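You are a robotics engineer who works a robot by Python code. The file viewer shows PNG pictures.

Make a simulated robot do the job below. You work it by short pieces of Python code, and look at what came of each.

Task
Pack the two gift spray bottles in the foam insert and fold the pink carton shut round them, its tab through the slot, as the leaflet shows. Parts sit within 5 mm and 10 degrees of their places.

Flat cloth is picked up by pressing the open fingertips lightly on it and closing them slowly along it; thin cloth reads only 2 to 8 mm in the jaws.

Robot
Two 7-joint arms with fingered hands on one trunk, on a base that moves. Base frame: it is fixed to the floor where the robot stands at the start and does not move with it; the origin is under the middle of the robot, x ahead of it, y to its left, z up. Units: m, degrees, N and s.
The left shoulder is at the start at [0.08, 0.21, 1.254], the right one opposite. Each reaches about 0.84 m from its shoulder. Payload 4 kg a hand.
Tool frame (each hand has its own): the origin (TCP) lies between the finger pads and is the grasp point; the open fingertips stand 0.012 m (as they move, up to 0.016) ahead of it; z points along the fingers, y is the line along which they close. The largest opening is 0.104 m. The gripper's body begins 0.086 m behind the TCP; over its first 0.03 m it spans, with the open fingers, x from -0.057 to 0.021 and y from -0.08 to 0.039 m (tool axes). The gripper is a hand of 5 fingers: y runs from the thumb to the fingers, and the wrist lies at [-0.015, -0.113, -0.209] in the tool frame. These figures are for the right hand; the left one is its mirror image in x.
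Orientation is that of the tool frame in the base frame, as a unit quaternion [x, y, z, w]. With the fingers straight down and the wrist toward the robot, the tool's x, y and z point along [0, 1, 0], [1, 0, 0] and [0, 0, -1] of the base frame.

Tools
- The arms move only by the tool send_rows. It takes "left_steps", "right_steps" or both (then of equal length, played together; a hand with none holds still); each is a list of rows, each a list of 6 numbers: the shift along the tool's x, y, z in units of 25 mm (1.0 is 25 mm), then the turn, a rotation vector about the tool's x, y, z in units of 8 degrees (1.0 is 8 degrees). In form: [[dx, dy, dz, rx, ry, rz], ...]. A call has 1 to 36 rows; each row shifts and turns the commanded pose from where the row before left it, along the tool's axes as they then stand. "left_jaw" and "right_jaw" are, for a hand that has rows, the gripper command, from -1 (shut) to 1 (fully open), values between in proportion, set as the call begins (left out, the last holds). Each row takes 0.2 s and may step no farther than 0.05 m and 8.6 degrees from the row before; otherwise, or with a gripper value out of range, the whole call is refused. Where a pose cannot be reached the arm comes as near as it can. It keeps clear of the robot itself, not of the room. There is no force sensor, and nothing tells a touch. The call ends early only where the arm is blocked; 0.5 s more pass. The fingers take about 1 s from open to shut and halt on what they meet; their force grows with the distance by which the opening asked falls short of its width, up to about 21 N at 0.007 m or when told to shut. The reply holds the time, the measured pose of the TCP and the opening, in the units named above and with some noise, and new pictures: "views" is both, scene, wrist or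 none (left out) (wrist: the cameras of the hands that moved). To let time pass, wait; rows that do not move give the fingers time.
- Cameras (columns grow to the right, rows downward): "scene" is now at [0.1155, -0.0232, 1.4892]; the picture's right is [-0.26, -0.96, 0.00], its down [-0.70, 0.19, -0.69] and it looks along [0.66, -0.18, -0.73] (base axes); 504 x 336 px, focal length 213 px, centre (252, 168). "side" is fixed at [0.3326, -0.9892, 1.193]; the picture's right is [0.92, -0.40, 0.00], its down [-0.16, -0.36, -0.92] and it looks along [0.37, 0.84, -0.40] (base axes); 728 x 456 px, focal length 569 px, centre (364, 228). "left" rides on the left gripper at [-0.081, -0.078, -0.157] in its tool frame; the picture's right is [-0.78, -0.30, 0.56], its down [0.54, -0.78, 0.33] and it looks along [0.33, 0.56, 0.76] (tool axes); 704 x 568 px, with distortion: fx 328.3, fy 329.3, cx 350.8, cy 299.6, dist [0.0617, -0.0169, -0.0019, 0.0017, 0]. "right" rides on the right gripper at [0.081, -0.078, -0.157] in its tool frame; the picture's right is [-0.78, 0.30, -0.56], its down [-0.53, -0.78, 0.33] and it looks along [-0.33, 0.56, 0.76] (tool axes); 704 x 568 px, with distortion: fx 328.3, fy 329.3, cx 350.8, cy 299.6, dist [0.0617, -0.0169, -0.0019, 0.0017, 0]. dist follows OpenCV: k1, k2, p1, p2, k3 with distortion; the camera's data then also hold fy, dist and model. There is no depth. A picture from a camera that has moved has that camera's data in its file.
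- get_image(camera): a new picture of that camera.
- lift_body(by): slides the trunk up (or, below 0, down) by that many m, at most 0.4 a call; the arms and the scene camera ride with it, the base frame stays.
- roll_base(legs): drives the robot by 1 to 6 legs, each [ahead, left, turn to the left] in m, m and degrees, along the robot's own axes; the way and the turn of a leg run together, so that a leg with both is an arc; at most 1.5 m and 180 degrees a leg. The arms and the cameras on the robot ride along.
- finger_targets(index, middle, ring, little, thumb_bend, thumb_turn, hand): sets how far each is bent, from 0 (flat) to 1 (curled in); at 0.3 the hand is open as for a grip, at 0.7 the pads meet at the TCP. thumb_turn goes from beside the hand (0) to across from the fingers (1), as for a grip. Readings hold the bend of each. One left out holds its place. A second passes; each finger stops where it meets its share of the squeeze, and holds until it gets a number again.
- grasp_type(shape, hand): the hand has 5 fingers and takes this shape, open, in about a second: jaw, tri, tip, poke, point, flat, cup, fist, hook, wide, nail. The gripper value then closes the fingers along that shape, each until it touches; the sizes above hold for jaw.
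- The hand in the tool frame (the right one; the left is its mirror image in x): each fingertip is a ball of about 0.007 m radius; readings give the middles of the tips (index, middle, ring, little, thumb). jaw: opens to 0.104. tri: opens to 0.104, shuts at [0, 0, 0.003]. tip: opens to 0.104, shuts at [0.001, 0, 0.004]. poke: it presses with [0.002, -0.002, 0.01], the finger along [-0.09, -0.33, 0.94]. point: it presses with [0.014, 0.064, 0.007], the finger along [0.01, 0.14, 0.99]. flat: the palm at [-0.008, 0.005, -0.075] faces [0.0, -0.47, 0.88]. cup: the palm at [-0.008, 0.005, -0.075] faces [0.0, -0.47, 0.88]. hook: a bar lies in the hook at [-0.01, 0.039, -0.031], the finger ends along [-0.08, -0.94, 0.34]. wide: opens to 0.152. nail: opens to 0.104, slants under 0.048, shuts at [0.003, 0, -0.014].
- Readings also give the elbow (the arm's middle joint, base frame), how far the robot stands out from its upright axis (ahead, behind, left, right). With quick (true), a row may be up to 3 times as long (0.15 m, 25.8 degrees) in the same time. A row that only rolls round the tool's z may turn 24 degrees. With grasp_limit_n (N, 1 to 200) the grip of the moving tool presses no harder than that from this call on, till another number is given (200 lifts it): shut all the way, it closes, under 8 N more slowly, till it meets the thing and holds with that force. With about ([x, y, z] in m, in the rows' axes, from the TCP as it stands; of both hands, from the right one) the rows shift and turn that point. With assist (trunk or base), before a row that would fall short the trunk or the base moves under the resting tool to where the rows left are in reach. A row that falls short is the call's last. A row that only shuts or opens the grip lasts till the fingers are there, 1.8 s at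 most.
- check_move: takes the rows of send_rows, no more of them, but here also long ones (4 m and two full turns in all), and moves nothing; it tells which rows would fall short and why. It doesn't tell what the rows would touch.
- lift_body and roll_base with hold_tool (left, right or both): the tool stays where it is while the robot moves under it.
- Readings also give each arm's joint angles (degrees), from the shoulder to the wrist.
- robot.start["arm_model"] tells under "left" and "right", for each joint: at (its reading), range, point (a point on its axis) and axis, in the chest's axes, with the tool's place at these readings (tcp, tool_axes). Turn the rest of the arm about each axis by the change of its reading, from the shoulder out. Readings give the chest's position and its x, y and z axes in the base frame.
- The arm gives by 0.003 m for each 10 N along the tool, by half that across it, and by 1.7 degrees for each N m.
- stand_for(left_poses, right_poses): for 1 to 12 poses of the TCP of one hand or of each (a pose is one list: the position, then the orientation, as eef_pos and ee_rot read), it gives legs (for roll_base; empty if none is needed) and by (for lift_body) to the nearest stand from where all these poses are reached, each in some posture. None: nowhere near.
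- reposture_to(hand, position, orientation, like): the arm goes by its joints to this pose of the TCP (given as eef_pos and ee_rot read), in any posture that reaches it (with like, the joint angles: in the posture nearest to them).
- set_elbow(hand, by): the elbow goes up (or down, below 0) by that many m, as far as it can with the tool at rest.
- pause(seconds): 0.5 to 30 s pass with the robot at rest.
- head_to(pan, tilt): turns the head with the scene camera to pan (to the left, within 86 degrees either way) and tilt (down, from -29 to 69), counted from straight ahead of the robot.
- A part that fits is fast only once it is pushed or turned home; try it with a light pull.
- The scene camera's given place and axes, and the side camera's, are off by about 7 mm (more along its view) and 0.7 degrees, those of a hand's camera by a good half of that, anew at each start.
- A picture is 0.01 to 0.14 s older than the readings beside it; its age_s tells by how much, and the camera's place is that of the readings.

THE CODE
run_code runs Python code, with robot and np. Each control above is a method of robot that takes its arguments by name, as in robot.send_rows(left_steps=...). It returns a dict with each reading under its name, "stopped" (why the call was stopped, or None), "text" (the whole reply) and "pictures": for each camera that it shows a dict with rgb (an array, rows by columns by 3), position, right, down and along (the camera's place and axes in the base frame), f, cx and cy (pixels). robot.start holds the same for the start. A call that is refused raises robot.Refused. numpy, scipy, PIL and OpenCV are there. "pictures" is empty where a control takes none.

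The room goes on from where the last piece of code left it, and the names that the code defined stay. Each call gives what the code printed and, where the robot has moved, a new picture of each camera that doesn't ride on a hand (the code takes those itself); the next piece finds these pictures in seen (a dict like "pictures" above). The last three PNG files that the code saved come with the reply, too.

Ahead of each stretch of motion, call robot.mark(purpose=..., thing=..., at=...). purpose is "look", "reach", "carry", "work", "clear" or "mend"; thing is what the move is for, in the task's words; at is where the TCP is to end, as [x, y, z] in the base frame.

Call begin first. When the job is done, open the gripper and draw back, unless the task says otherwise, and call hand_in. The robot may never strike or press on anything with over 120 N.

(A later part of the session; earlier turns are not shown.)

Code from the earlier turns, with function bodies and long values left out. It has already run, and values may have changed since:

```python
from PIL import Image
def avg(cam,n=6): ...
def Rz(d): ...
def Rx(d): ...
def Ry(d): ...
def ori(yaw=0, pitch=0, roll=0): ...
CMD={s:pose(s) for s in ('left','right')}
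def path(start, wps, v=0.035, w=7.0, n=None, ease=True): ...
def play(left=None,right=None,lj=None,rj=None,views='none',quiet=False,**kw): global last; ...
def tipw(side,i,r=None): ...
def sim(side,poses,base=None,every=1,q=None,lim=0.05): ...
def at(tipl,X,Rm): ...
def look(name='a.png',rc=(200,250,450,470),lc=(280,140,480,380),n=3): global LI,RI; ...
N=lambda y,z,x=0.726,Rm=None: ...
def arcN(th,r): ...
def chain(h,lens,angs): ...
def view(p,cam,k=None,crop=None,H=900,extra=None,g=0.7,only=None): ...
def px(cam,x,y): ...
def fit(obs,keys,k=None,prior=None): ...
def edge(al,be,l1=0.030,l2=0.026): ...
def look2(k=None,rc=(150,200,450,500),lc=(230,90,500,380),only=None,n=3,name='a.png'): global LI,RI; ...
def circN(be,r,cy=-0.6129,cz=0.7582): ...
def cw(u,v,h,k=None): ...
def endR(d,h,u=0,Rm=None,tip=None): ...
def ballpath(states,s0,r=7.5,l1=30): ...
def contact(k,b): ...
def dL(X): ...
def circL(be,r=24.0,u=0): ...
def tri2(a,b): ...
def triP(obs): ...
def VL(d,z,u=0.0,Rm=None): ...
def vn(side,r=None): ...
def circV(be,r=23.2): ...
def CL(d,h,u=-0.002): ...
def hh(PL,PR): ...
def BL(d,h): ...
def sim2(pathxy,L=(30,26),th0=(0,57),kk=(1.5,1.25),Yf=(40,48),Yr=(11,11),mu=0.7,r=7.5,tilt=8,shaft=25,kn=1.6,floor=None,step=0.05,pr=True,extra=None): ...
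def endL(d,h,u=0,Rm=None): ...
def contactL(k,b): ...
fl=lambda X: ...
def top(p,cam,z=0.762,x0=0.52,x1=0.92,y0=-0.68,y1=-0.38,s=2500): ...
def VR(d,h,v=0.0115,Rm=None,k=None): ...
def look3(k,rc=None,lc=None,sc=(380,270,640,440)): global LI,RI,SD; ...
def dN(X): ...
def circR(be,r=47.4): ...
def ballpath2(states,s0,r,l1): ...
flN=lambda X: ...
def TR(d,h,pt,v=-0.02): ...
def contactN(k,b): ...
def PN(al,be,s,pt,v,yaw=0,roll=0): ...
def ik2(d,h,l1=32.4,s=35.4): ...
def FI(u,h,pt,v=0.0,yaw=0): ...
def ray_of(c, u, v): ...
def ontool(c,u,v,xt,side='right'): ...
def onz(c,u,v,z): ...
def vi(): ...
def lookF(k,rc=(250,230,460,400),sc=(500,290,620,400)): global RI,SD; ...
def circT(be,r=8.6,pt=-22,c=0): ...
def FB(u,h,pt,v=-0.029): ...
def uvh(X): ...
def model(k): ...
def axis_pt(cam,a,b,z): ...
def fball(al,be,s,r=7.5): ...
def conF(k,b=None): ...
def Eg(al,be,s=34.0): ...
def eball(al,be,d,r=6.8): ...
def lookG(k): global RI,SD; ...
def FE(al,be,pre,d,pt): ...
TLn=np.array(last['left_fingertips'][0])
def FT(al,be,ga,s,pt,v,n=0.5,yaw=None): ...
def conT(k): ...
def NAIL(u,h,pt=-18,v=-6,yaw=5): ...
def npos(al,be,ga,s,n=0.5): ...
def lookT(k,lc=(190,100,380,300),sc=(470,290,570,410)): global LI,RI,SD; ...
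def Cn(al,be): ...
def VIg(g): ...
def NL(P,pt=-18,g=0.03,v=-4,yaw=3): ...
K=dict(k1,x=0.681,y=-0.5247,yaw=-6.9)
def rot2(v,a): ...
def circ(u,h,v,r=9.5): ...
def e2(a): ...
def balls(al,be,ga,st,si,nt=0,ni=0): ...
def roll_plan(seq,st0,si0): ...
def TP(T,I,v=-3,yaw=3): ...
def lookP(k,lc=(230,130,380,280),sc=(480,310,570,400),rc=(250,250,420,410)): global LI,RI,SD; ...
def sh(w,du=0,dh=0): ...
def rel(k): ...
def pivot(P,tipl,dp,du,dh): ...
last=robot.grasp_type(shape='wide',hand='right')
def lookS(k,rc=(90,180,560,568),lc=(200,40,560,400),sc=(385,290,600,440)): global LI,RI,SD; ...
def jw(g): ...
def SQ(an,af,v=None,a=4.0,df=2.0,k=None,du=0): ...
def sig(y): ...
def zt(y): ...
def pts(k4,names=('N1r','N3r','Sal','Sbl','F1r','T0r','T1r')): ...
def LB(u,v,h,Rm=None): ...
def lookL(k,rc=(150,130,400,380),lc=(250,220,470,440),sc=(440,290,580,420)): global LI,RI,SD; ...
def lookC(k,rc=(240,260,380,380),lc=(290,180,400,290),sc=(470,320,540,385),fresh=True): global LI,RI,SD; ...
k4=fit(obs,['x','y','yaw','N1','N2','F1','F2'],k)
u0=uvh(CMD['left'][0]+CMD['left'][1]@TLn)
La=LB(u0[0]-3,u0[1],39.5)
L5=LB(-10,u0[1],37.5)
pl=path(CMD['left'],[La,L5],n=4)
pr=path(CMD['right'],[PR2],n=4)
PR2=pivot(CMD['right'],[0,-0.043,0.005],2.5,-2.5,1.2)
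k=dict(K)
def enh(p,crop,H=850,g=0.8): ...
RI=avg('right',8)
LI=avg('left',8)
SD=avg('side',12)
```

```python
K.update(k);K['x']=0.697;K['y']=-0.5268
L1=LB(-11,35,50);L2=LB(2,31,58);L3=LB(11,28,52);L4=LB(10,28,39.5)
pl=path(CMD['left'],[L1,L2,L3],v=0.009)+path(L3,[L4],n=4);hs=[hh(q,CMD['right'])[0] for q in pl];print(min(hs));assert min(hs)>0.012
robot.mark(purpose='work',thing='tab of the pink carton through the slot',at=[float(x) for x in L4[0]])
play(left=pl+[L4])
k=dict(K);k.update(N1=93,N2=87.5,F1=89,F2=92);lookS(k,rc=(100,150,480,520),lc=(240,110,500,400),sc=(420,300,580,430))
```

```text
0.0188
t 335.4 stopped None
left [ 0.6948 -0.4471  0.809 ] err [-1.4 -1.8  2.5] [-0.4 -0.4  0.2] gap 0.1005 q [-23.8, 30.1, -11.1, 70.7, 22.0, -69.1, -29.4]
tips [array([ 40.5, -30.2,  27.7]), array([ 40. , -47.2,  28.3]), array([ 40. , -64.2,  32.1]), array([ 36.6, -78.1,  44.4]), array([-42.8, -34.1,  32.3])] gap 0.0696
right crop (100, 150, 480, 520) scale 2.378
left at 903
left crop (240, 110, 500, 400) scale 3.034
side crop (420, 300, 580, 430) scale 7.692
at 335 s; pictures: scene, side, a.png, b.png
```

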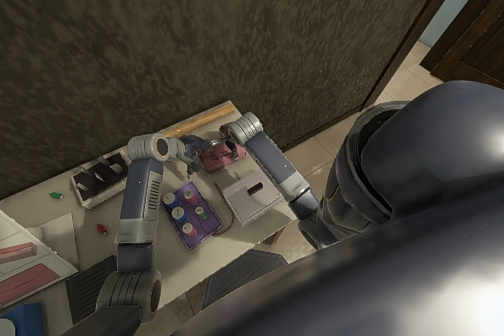

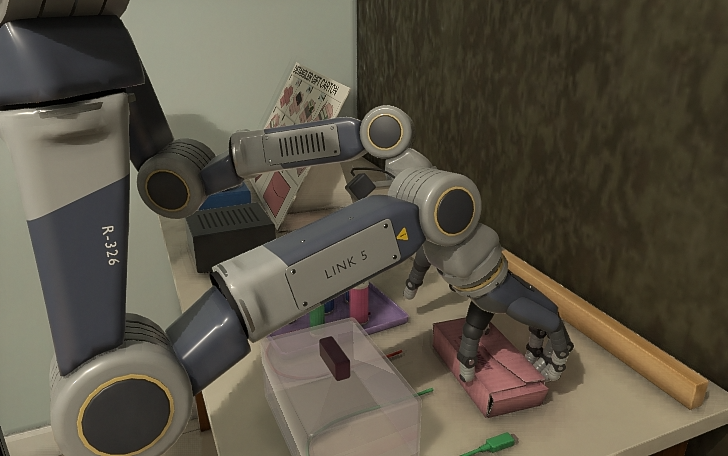

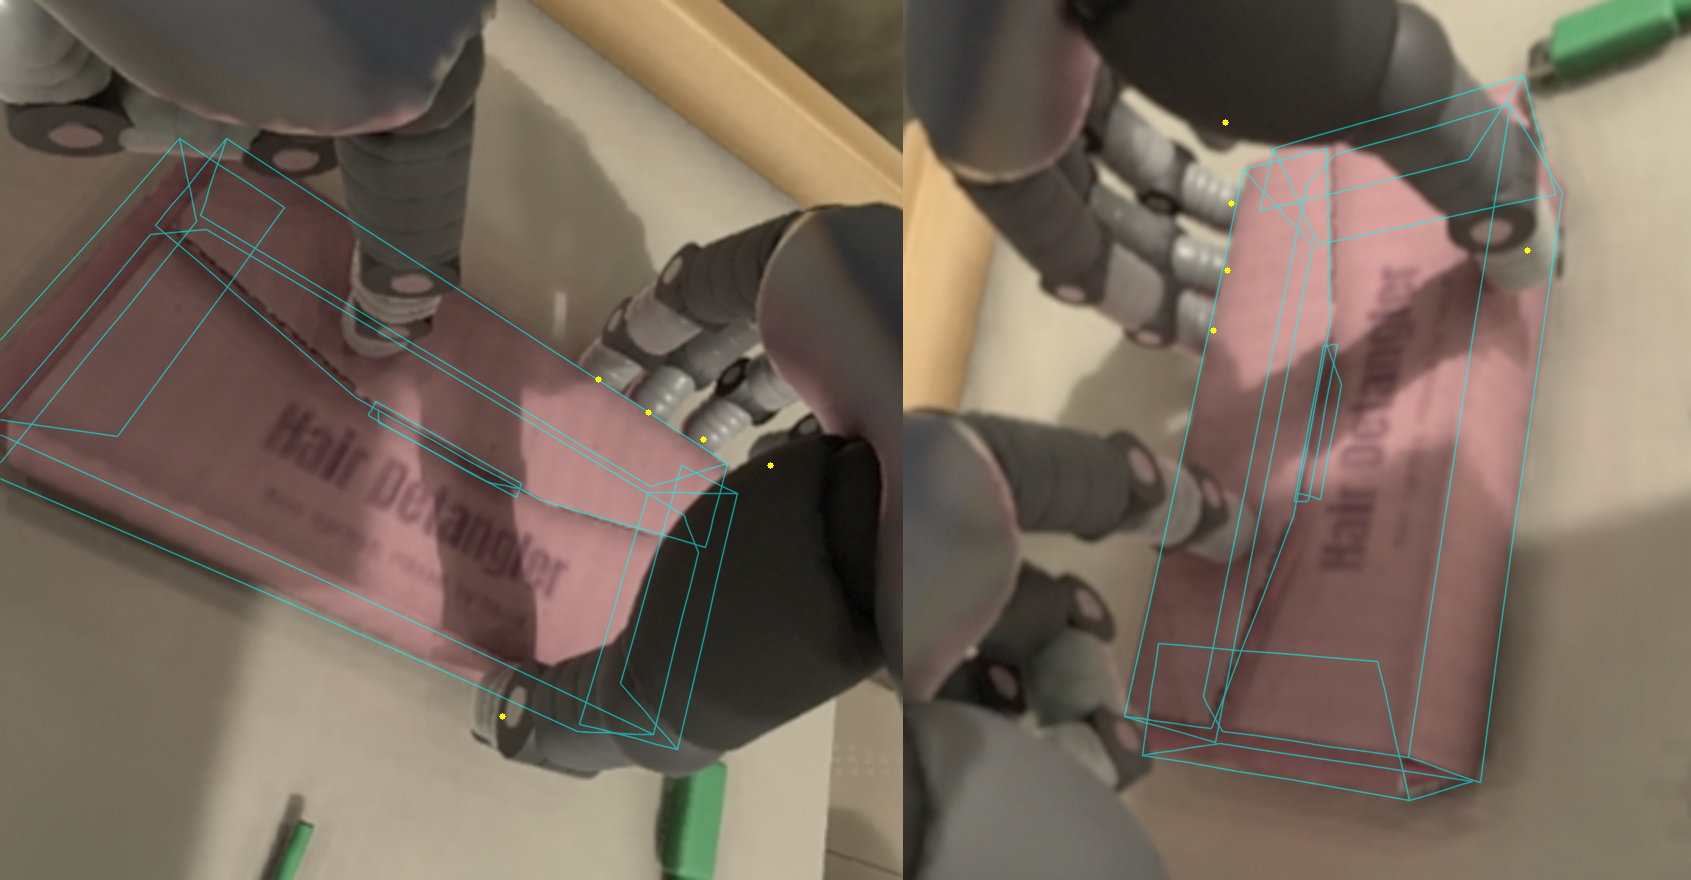

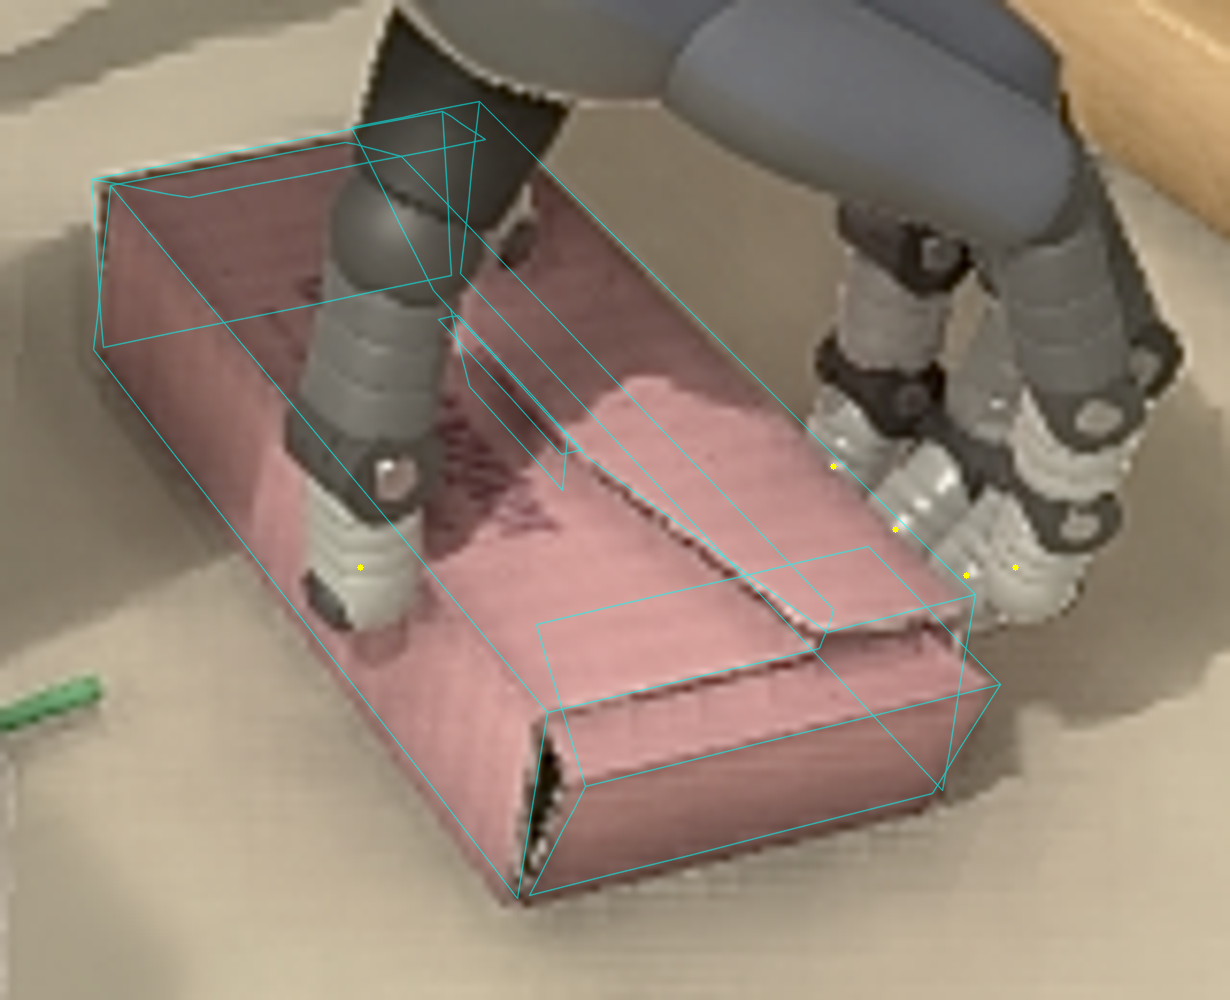

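```python
K.update(k);K['x']=0.6958;K['y']=-0.528
dyaw=5.5;c0=np.array([K['x'],K['y'],0]);c1=np.array([0.725,-0.514,0])
def mv(P,f=1.0):
    Rr=Rz(dyaw*f);return (c0+(c1-c0)*f+Rr@(P[0]-c0),Rr@P[1])
fs=[0.08,0.28,0.52,0.76,0.93,1.0]
Lc=(CMD['left'][0]+[0,0,0.0008],CMD['left'][1])
pl=[mv(Lc,f) for f in fs];pr=[mv(CMD['right'],f) for f in fs]
sim('left',pl,None,5);sim('right',pr,None,5)
robot.mark(purpose='carry',thing='pink carton back to its place',at=[float(x) for x in pr[-1][0]])
play(left=pl,right=pr)
K.update(x=0.725,y=-0.514,yaw=K['yaw']+dyaw)
lookS(K,rc=(100,150,480,520),lc=(240,110,500,400),sc=(430,290,600,425))
```

```text
0 [ 0.6979 -0.4442  0.8073] [-24.  31. -11.  69.  22. -69. -29.] elb [ 0.41 -0.19  0.95] 0.0 0.0 {'spools': 0.028}
5 [ 0.7175 -0.4317  0.8073] [-23.  32. -10.  68.  20. -68. -26.] elb [ 0.42 -0.19  0.95] 0.0 0.0 {'spools': 0.038}
0 [ 0.7    -0.5608  0.7941] [ 53.  10. -58.  97.  -0. -70.  16.] elb [ 0.31 -0.61  0.92] 0.0 0.0 {'table': 0.048}
5 [ 0.7298 -0.5476  0.7941] [ 47.  18. -58.  91.   6. -68.  17.] elb [ 0.35 -0.63  0.93] 0.0 0.0 {'table': 0.048}
t 337.1 stopped None
left [ 0.7168 -0.4314  0.8082] err [-0.7  0.3  0.9] [-0.2 -0.1 -0.2] gap 0.1011 q [-22.6, 31.4, -10.0, 68.8, 20.2, -68.2, -26.5]
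right [ 0.7292 -0.5485  0.7932] err [-0.6 -0.9 -0.9] [0.3 0.  0. ] gap 0.0663 q [49.1, 18.3, -59.2, 92.2, 6.4, -68.3, 17.1]
tips [array([ 42.3, -29.7,  26.6]), array([ 42.9, -46.9,  26.4]), array([ 41.6, -63.8,  30.8]), array([ 38.3, -77.7,  43.1]), array([-41. , -34. ,  31.7])] gap 0.0663
right crop (100, 150, 480, 520) scale 2.378
left at 903
left crop (240, 110, 500, 400) scale 3.034
side crop (430, 290, 600, 425) scale 7.407
at 337 s; pictures: scene, side, a.png, b.png
```

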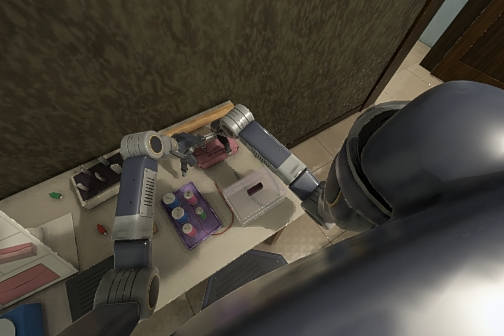

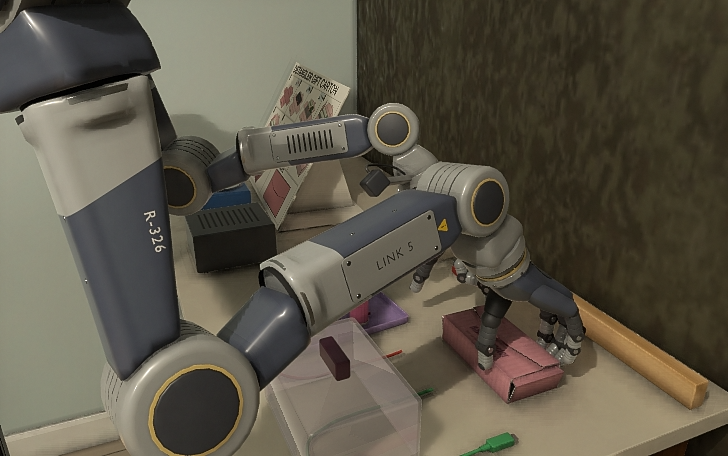

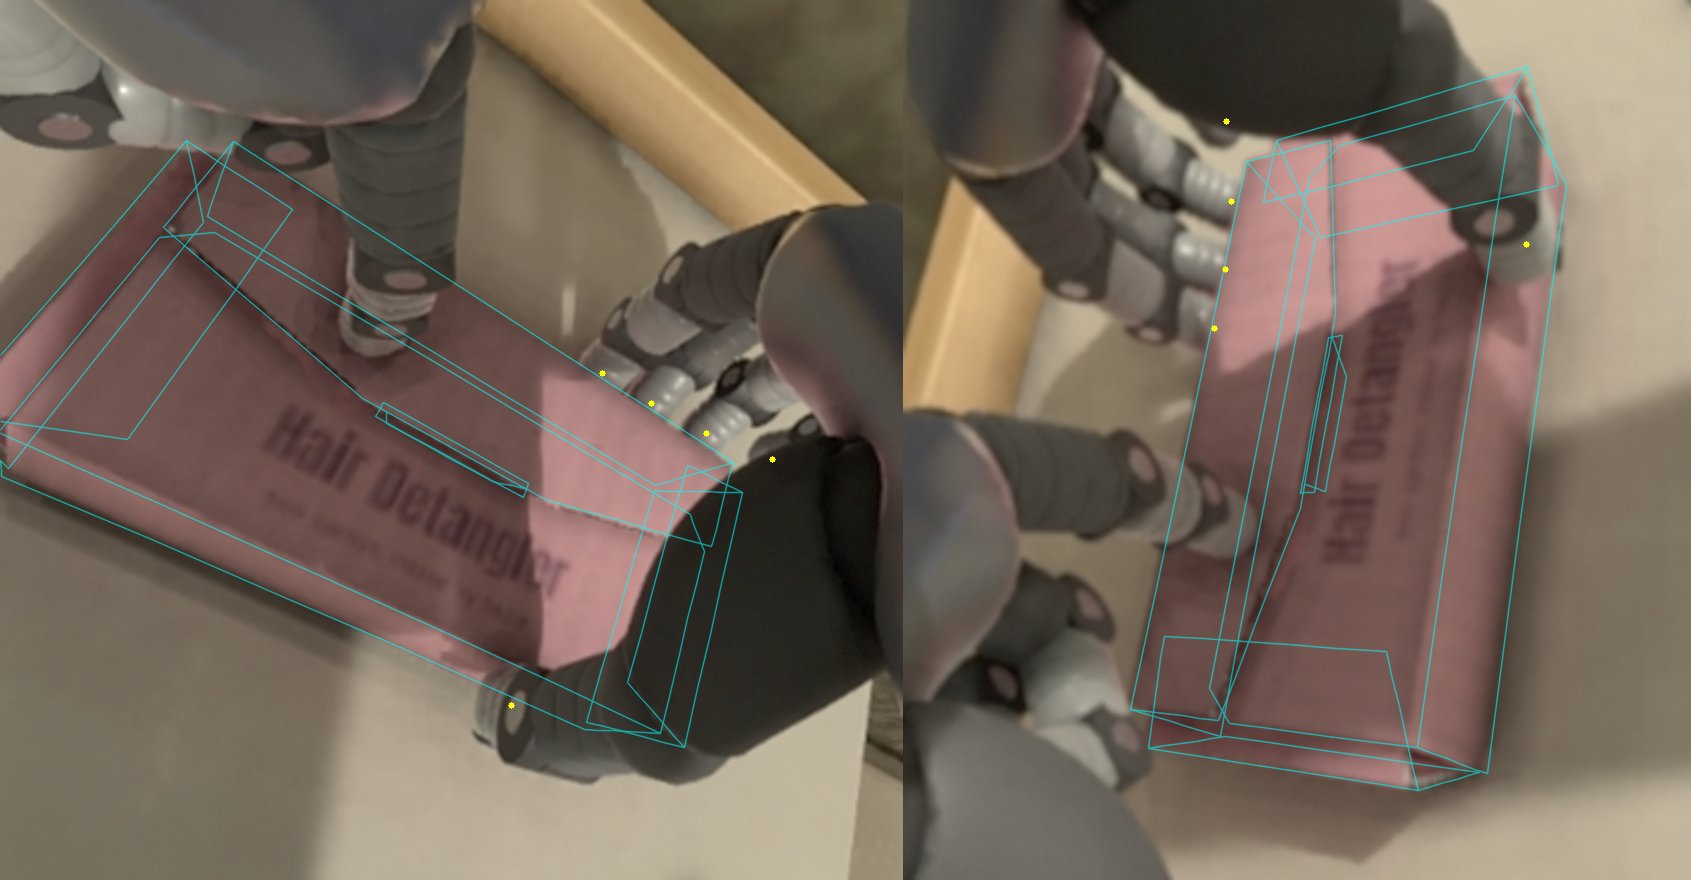

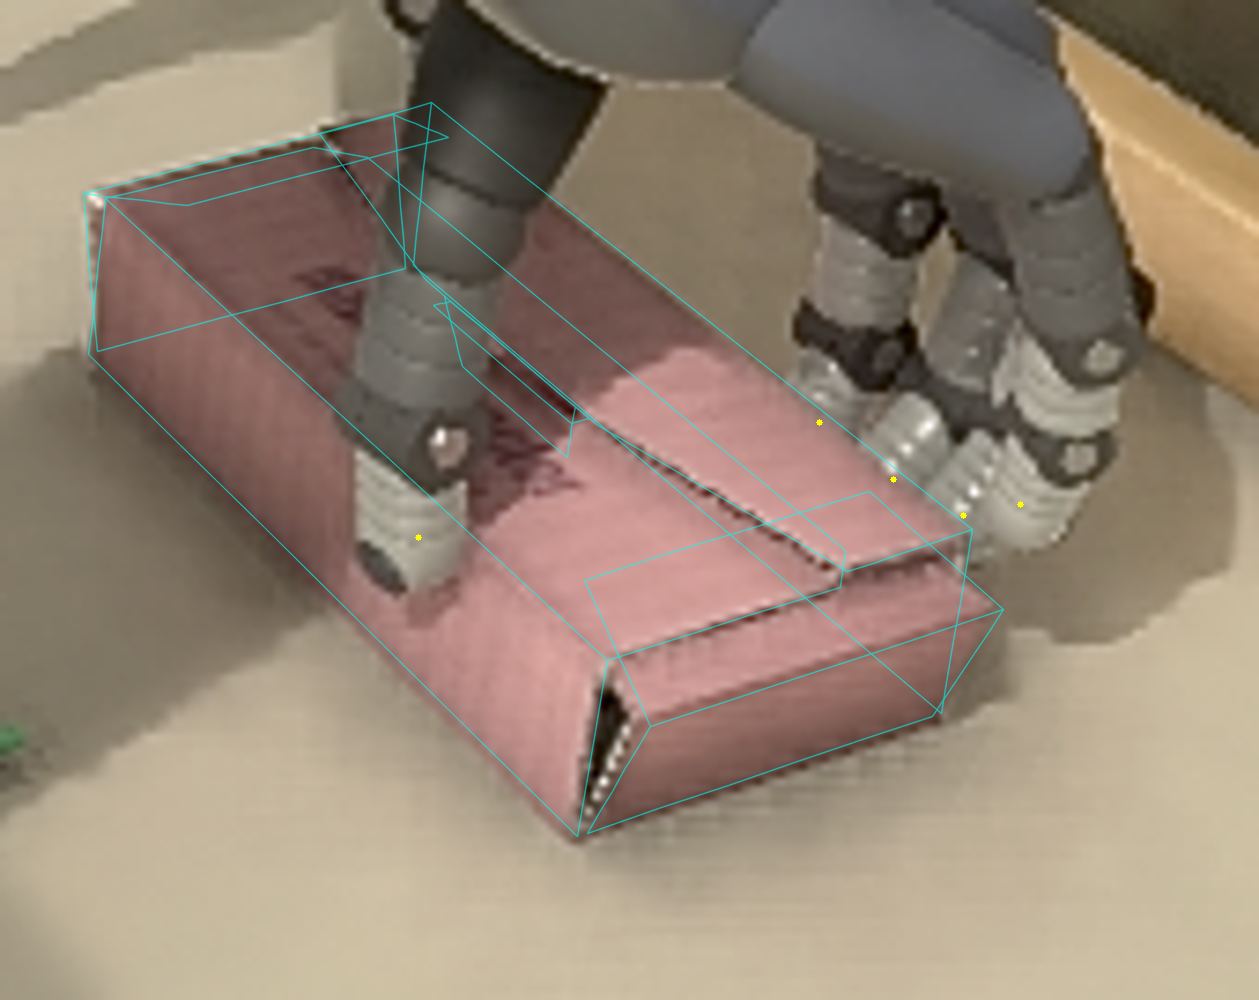

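```python
Lc=(CMD['left'][0]-[0,0,0.0015],CMD['left'][1])
robot.mark(purpose='clear',thing='pink carton',at=[float(x) for x in CMD['right'][0]])
play(left=[Lc]*4,right=[CMD['right']]*4,rj=jw(0.10))
k=dict(K);k.update(x=0.7245,N1=90,N2=90,F1=88,F2=93,R1=73);lookS(k,rc=(100,150,480,520),lc=(240,110,500,400),sc=(430,290,600,425))
```

```text
t 338.3 stopped None
left [ 0.717  -0.4319  0.8077] err [-0.5 -0.2  1.9] [-0.1 -0.2 -0.2] gap 0.101 q [-22.6, 31.4, -10.0, 68.7, 20.3, -67.9, -26.7]
right [ 0.7292 -0.5485  0.7935] err [-0.6 -0.9 -0.6] [0.3 0.  0. ] gap 0.0955 q [49.1, 18.3, -59.2, 92.2, 6.4, -68.4, 17.2]
tips [array([ 61.8, -30. ,  27.6]), array([ 61.3, -47.1,  25. ]), array([ 62.4, -64. ,  29.8]), array([ 57.1, -78.2,  47.2]), array([-54. , -32.2,  33.9])] gap 0.0955
right crop (100, 150, 480, 520) scale 2.378
left at 903
left crop (240, 110, 500, 400) scale 3.034
side crop (430, 290, 600, 425) scale 7.407
at 338 s; pictures: scene, side, a.png, b.png
```

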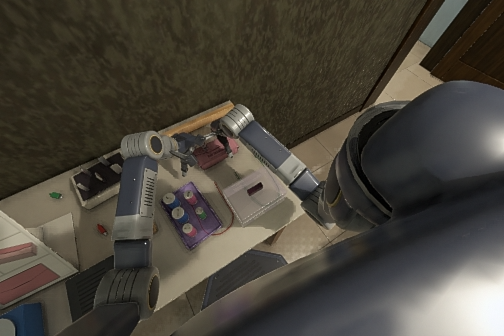

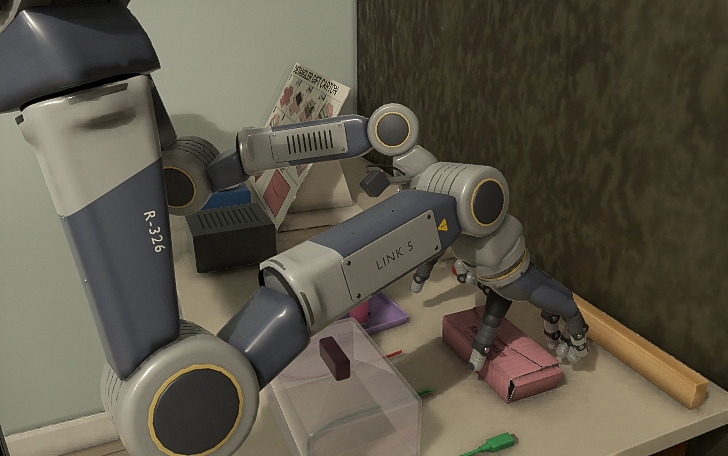

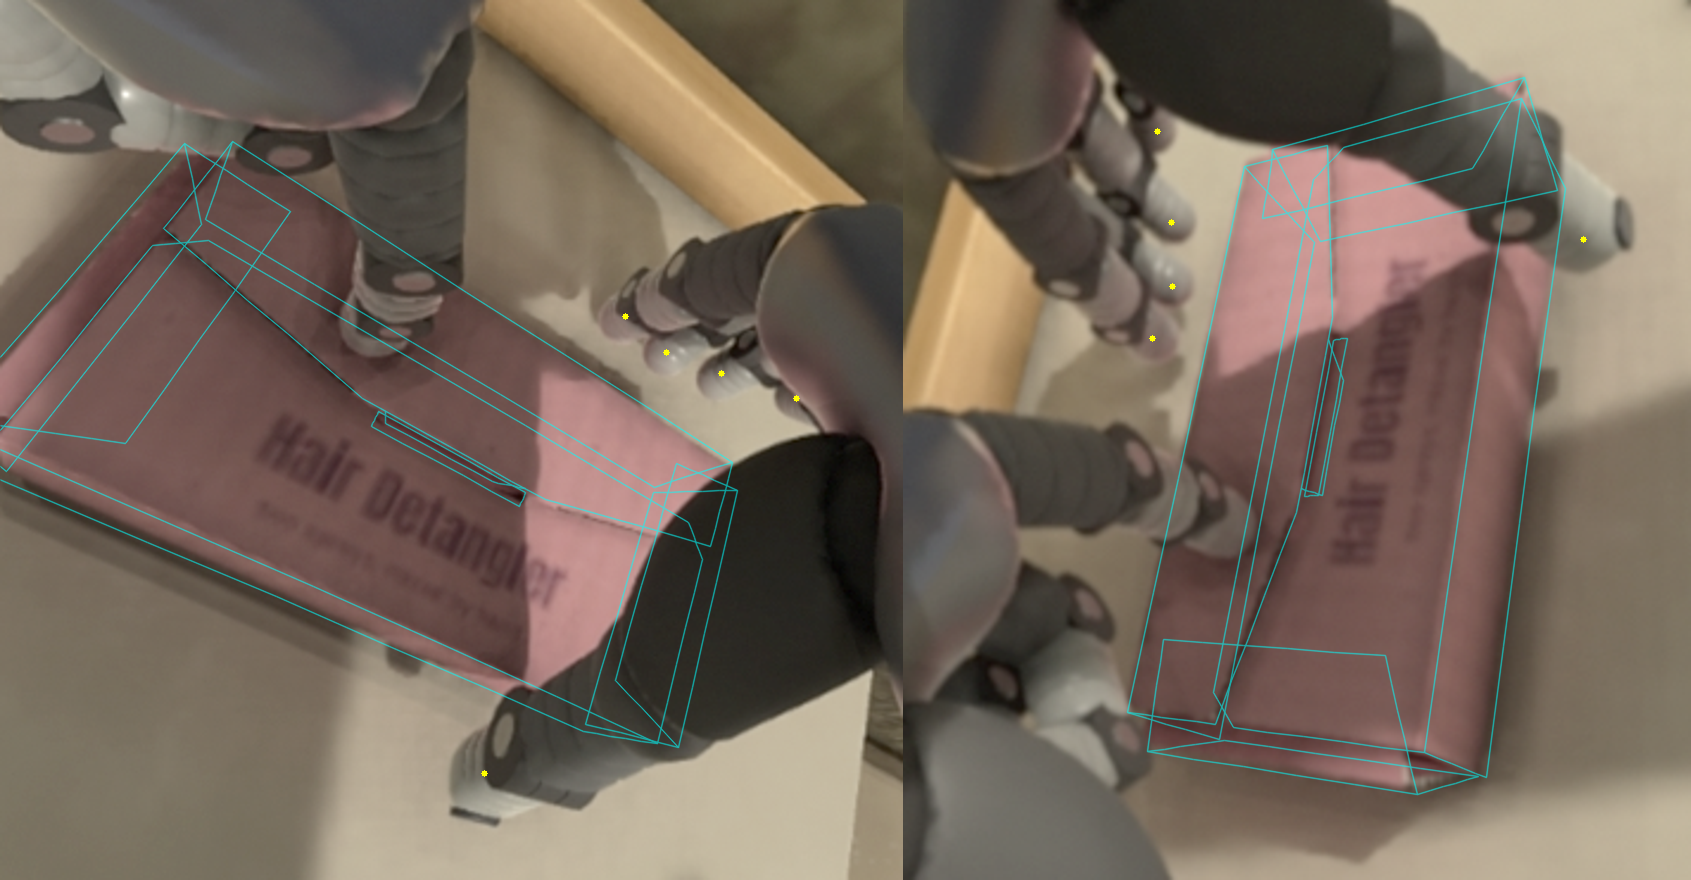

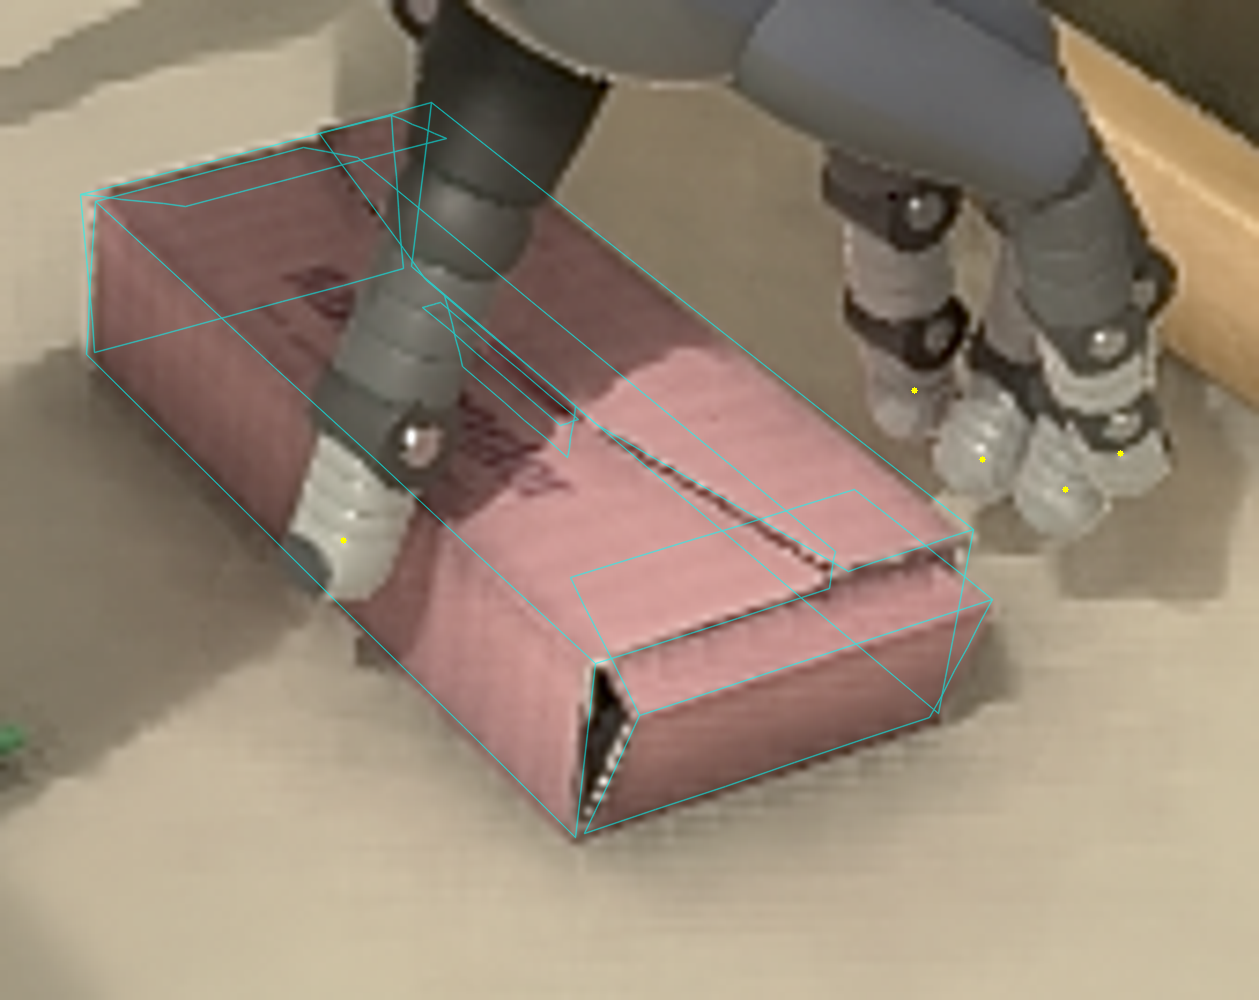

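```python
L1=(CMD['left'][0]+[0,0,0.006],CMD['left'][1]);L2=(CMD['left'][0]+[0,0.008,0.026],CMD['left'][1])
robot.mark(purpose='clear',thing='far lid of the pink carton',at=[float(x) for x in L2[0]])
play(left=path(CMD['left'],[L1],n=3)+path(L1,[L2],n=3))
lookS(k,rc=(100,150,480,520),lc=(240,130,500,420),sc=(430,290,600,425))
```

```text
t 339.9 stopped None
left [ 0.7177 -0.4237  0.8321] err [ 0.2 -0.   0.3] [ 0.  -0.1 -0.2] gap 0.1002 q [-21.8, 32.3, -9.9, 72.3, 20.0, -72.7, -25.9]
tips [array([ 61.9, -30. ,  27.5]), array([ 61.4, -47.1,  24.9]), array([ 62.5, -64. ,  29.7]), array([ 56.1, -78. ,  46.6]), array([-53.9, -32.2,  33.8])] gap 0.0953
right crop (100, 150, 480, 520) scale 2.378
left at 903
left crop (240, 130, 500, 420) scale 3.034
side crop (430, 290, 600, 425) scale 7.407
at 340 s; pictures: scene, side, a.png, b.png
```

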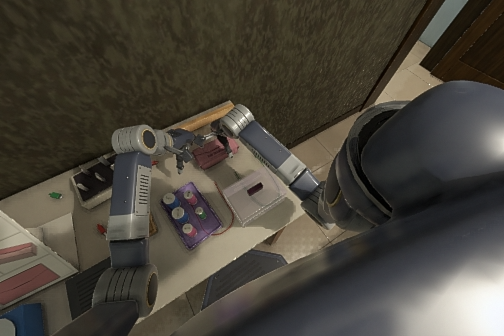

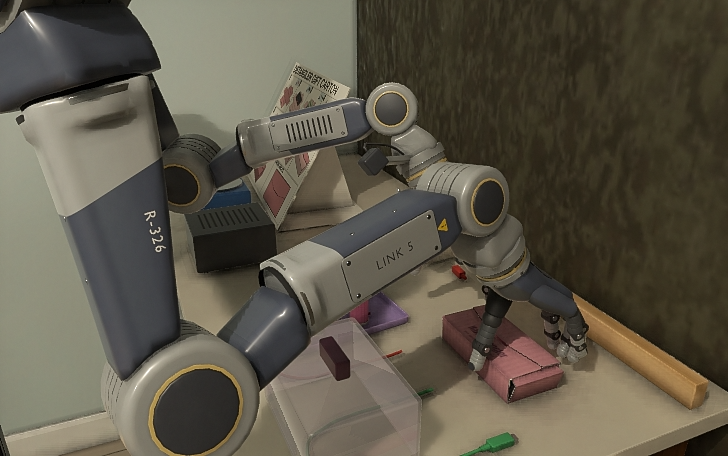

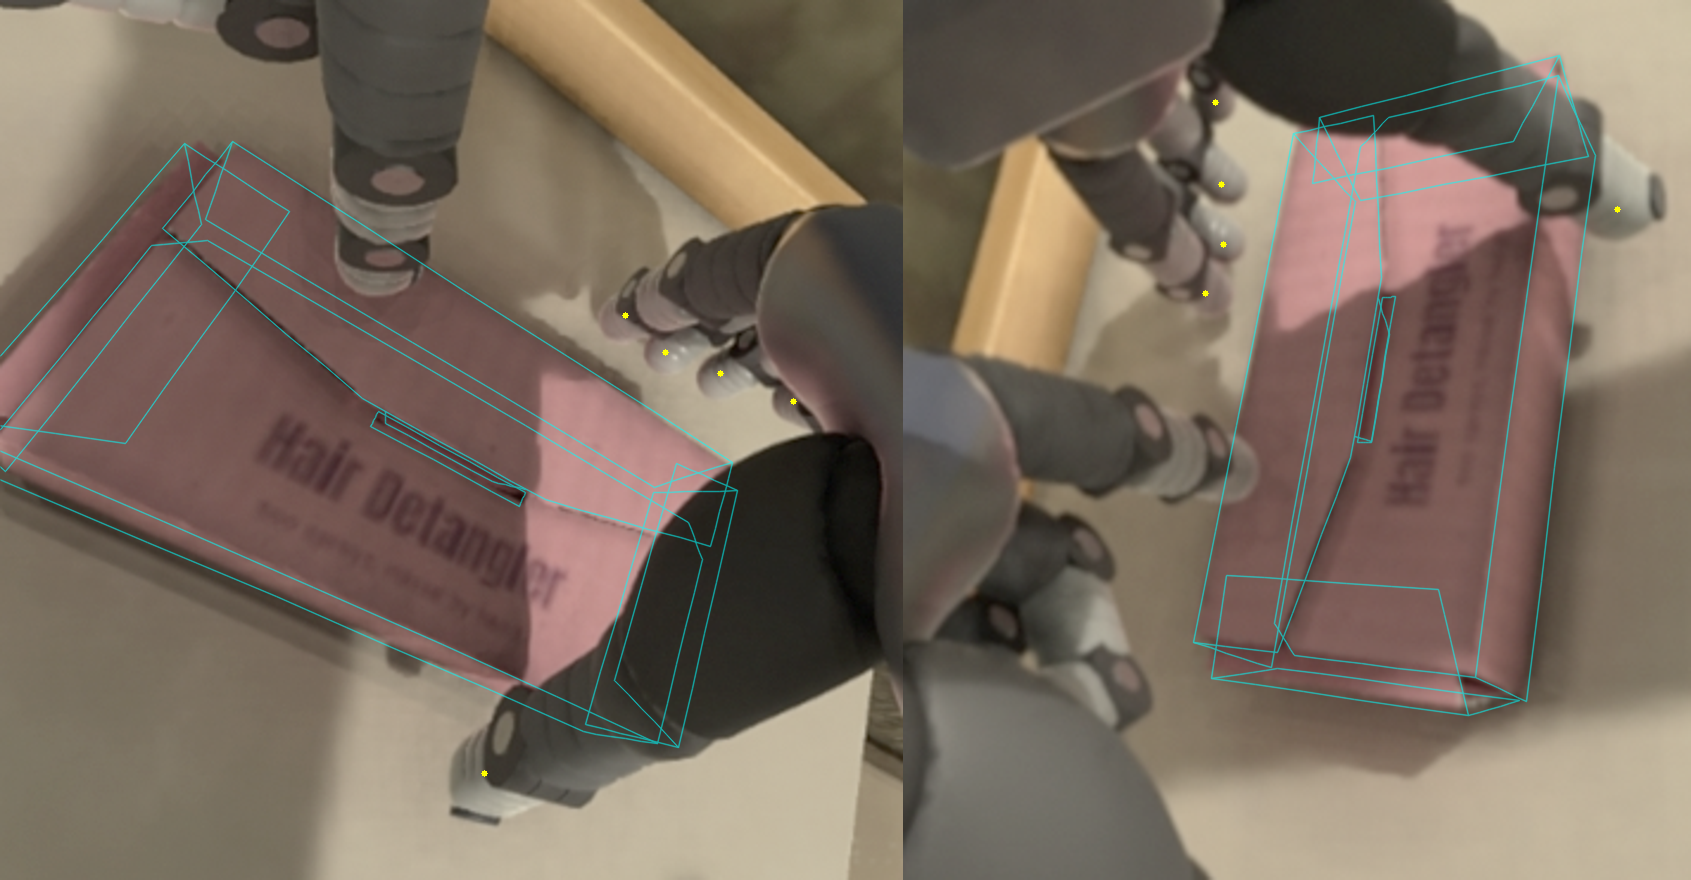

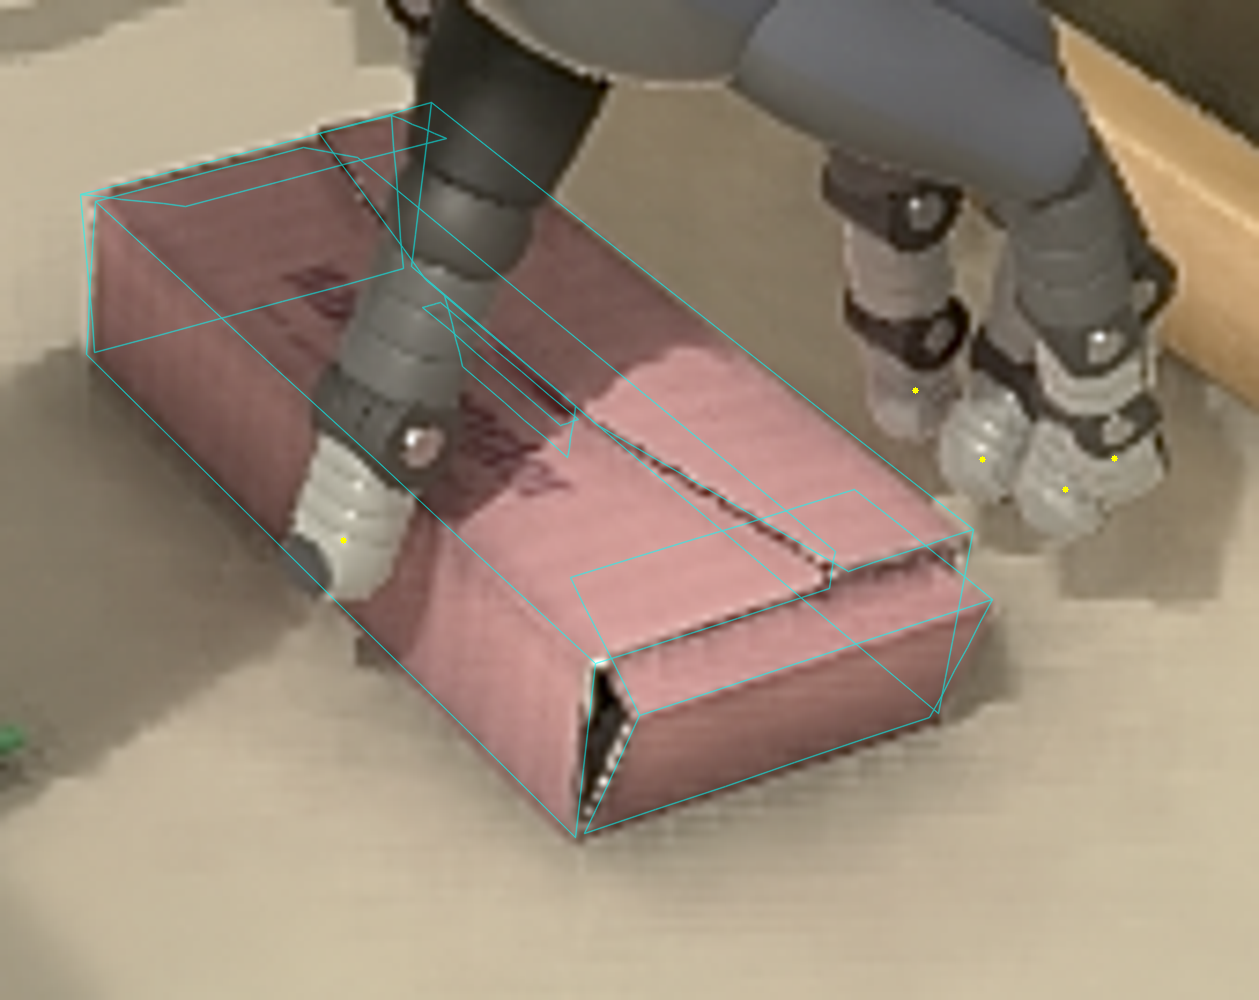

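```python
K.update(k);K['y']=-0.5145
RRe=ori(K['yaw'],0,24);RLe=ori(K['yaw']-8,0,-24)
IR=np.array([0.006,0.007,0.004]);IL=np.array([-0.005,0.008,0.004])
def ER(v,h,u=3): return at(IR,cw(u*1e-3,-v*1e-3,h*1e-3),RRe)
def EL(v,h,u=3): return at(IL,cw(u*1e-3,v*1e-3,h*1e-3),RLe)
R1=(CMD['right'][0]+[0,-0.012,0.030],CMD['right'][1]@Ry(5));R2=ER(96,55);R3=ER(97,22);R4=ER(74,20)
L2=EL(96,58);L3=EL(97,22);L4=EL(74,20)
print(hh(L2,R2)[0],hh(L4,R4)[0])
sim('right',[R1,R2,R3,R4],None,1);sim('left',path(CMD['left'],[L2,L3,L4]),None,3)
for nm,t in (('ring',[-0.027,0.008,0]),('little',[-0.042,0.01,-0.012]),('knuckle',[-0.052,0.03,-0.03]),('thumb',[0,-0.008,0.003]),('mcp',[0.024,0,-0.09])): print(nm,uvh(R4[0]+R4[1]@t))
print(last['left_shape'],last['left_bend'])
```

```text
0.1471 0.103
0 [ 0.7298 -0.5596  0.8241] [ 51.  20. -56.  95.  14. -71.  14.] elb [ 0.35 -0.65  0.94] 0.0 0.0 {}
1 [ 0.7201 -0.6176  0.8168] [ 65.  18. -46.  87.  44. -69. -10.] elb [ 0.32 -0.64  0.93] 0.0 0.0 {}
2 [ 0.7201 -0.6186  0.7838] [ 65.  17. -46.  82.  44. -64. -15.] elb [ 0.32 -0.63  0.93] 0.0 0.0 {'table': 0.032}
3 [ 0.7202 -0.5956  0.7818] [ 63.  15. -47.  84.  42. -63. -12.] elb [ 0.32 -0.63  0.93] 0.0 0.0 {'table': 0.03}
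0 [ 0.7179 -0.4226  0.8317] [-22.  31.  -9.  72.  20. -71. -23.] elb [ 0.42 -0.19  0.95] 0.0 0.0 {}
3 [ 0.7198 -0.4171  0.8301] [-23.  26.  -5.  77.  17. -67.  -6.] elb [ 0.39 -0.18  0.94] 0.0 0.0 {'spools': 0.044}
6 [ 0.7208 -0.4128  0.8245] [-25.  22.  -1.  80.  12. -61.  13.] elb [ 0.37 -0.18  0.93] 0.0 0.0 {'spools': 0.034}
9 [ 0.7208 -0.4175  0.7828] [-27.  19.  -0.  75.  10. -51.  22.] elb [ 0.35 -0.18  0.93] 0.0 0.0 {'table': 0.047, 'spools': 0.016}
10 [ 0.7208 -0.4332  0.7822] [-29.  20.  -1.  73.   8. -50.  25.] elb [ 0.36 -0.18  0.93] 0.0 0.0 {'table': 0.046, 'spools': 0.023}
ring [   4.  -105.8   10.2]
little [   6.  -124.4   15.1]
knuckle [  26.  -140.8   27.5]
thumb [-12.  -79.9  18.5]
mcp [ -4.  -95.8 113.2]
fingers [0.32, 0.93, 0.95, 0.96, 0.3, 0.97]
at 340 s; pictures: none, as the robot has not moved
```

```python
robot.mark(purpose='reach',thing='end walls of the pink carton',at=[float(x) for x in R3[0]])
pl=path(CMD['left'],[L2],w=7);pr=path(CMD['right'],[R1,R2],n=len(pl)+1);pl=pl+[pl[-1]]
for q in pr: print(uvh(q[0]+q[1]@[0,-0.055,0.002]),uvh(q[0]+q[1]@[-0.028,0.058,0]))
print(min(hh(a,b)[0] for a,b in zip(pl,pr)))
play(left=pl[:3],right=pr[:3],lj=-1,grasp_limit_n=10,quiet=True)
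play(left=pl[3:],right=pr[3:],rj=-1,grasp_limit_n=10)
print(last['left_shape'],last['left_fingertips'],last['right_fingertips'])
def lookE(k):
    global SD,RI,LI
    ex=np.array([tipw('right',0),tipw('left',0)]);SD=avg('side',6);LI=avg('left',3);RI=avg('right',3);print(uvh(ex[0]),uvh(ex[1]))
    a=view(RI,'right',k,(0,150,460,568),H=800,extra=ex);print('left at',a.shape[1]);b=view(LI,'left',k,(244,150,704,568),H=800,extra=ex)
    Image.fromarray(np.hstack([a,b])).save('a.png');Image.fromarray(view(SD,'side',k,(410,275,610,425),H=1000,extra=ex)).save('b.png')
lookE(K)
```

```text
[-49.6 -33.7  43.4] [ 62.4 -65.3  39.4]
[-49.5 -39.1  59.9] [ 62.4 -70.7  54.8]
[-49.5 -45.5  64. ] [ 62.4 -76.9  57.9]
[-50.  -52.9  63.6] [ 62.1 -83.6  56.8]
[-50.9 -61.   62.9] [ 61.3 -90.9  55.5]
[-52.4 -69.9  61.9] [ 60.1 -99.   53.9]
[-54.2 -79.5  60.3] [  58.5 -107.7   51.7]
[-56.3 -89.9  58. ] [  56.5 -117.3   48.9]
[-58.1 -98.2  55.7] [  54.8 -125.    46.2]
[ -59.  -102.3   54.4] [  54.  -128.7   44.8]
0.0301
t 343.1 stopped None
left [ 0.7213 -0.4105  0.8205] err [0.4 0.7 0.3] [-0.1  0.2 -0. ] gap 0.0192 q [-26.4, 19.4, 0.1, 81.6, 9.9, -58.8, 22.2]
right [ 0.7205 -0.6173  0.8172] err [0.4 0.3 0.4] [ 0.2 -0.5  0.1] gap 0.048 q [65.4, 17.9, -46.5, 88.0, 43.8, -68.9, -10.6]
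nail [[-0.0025, 0.0137, -0.0133], [0.0088, -0.0041, -0.047], [0.0249, -0.0067, -0.0549], [0.0362, -0.0079, -0.062], [-0.0022, -0.0198, -0.0148]] [[0.0064, 0.0317, 0.0048], [-0.0102, 0.0315, 0.0041], [-0.0286, 0.0311, -0.0005], [-0.0422, 0.0218, -0.0117], [-0.0002, -0.0307, 0.0034]]
[ 28.1 -95.   55.1] [ 10.4 105.2  73. ]
right crop (0, 150, 460, 568) scale 1.914
left at 880
left crop (244, 150, 704, 568) scale 1.914
side crop (410, 275, 610, 425) scale 6.667
at 344 s; pictures: scene, side, a.png, b.png
```

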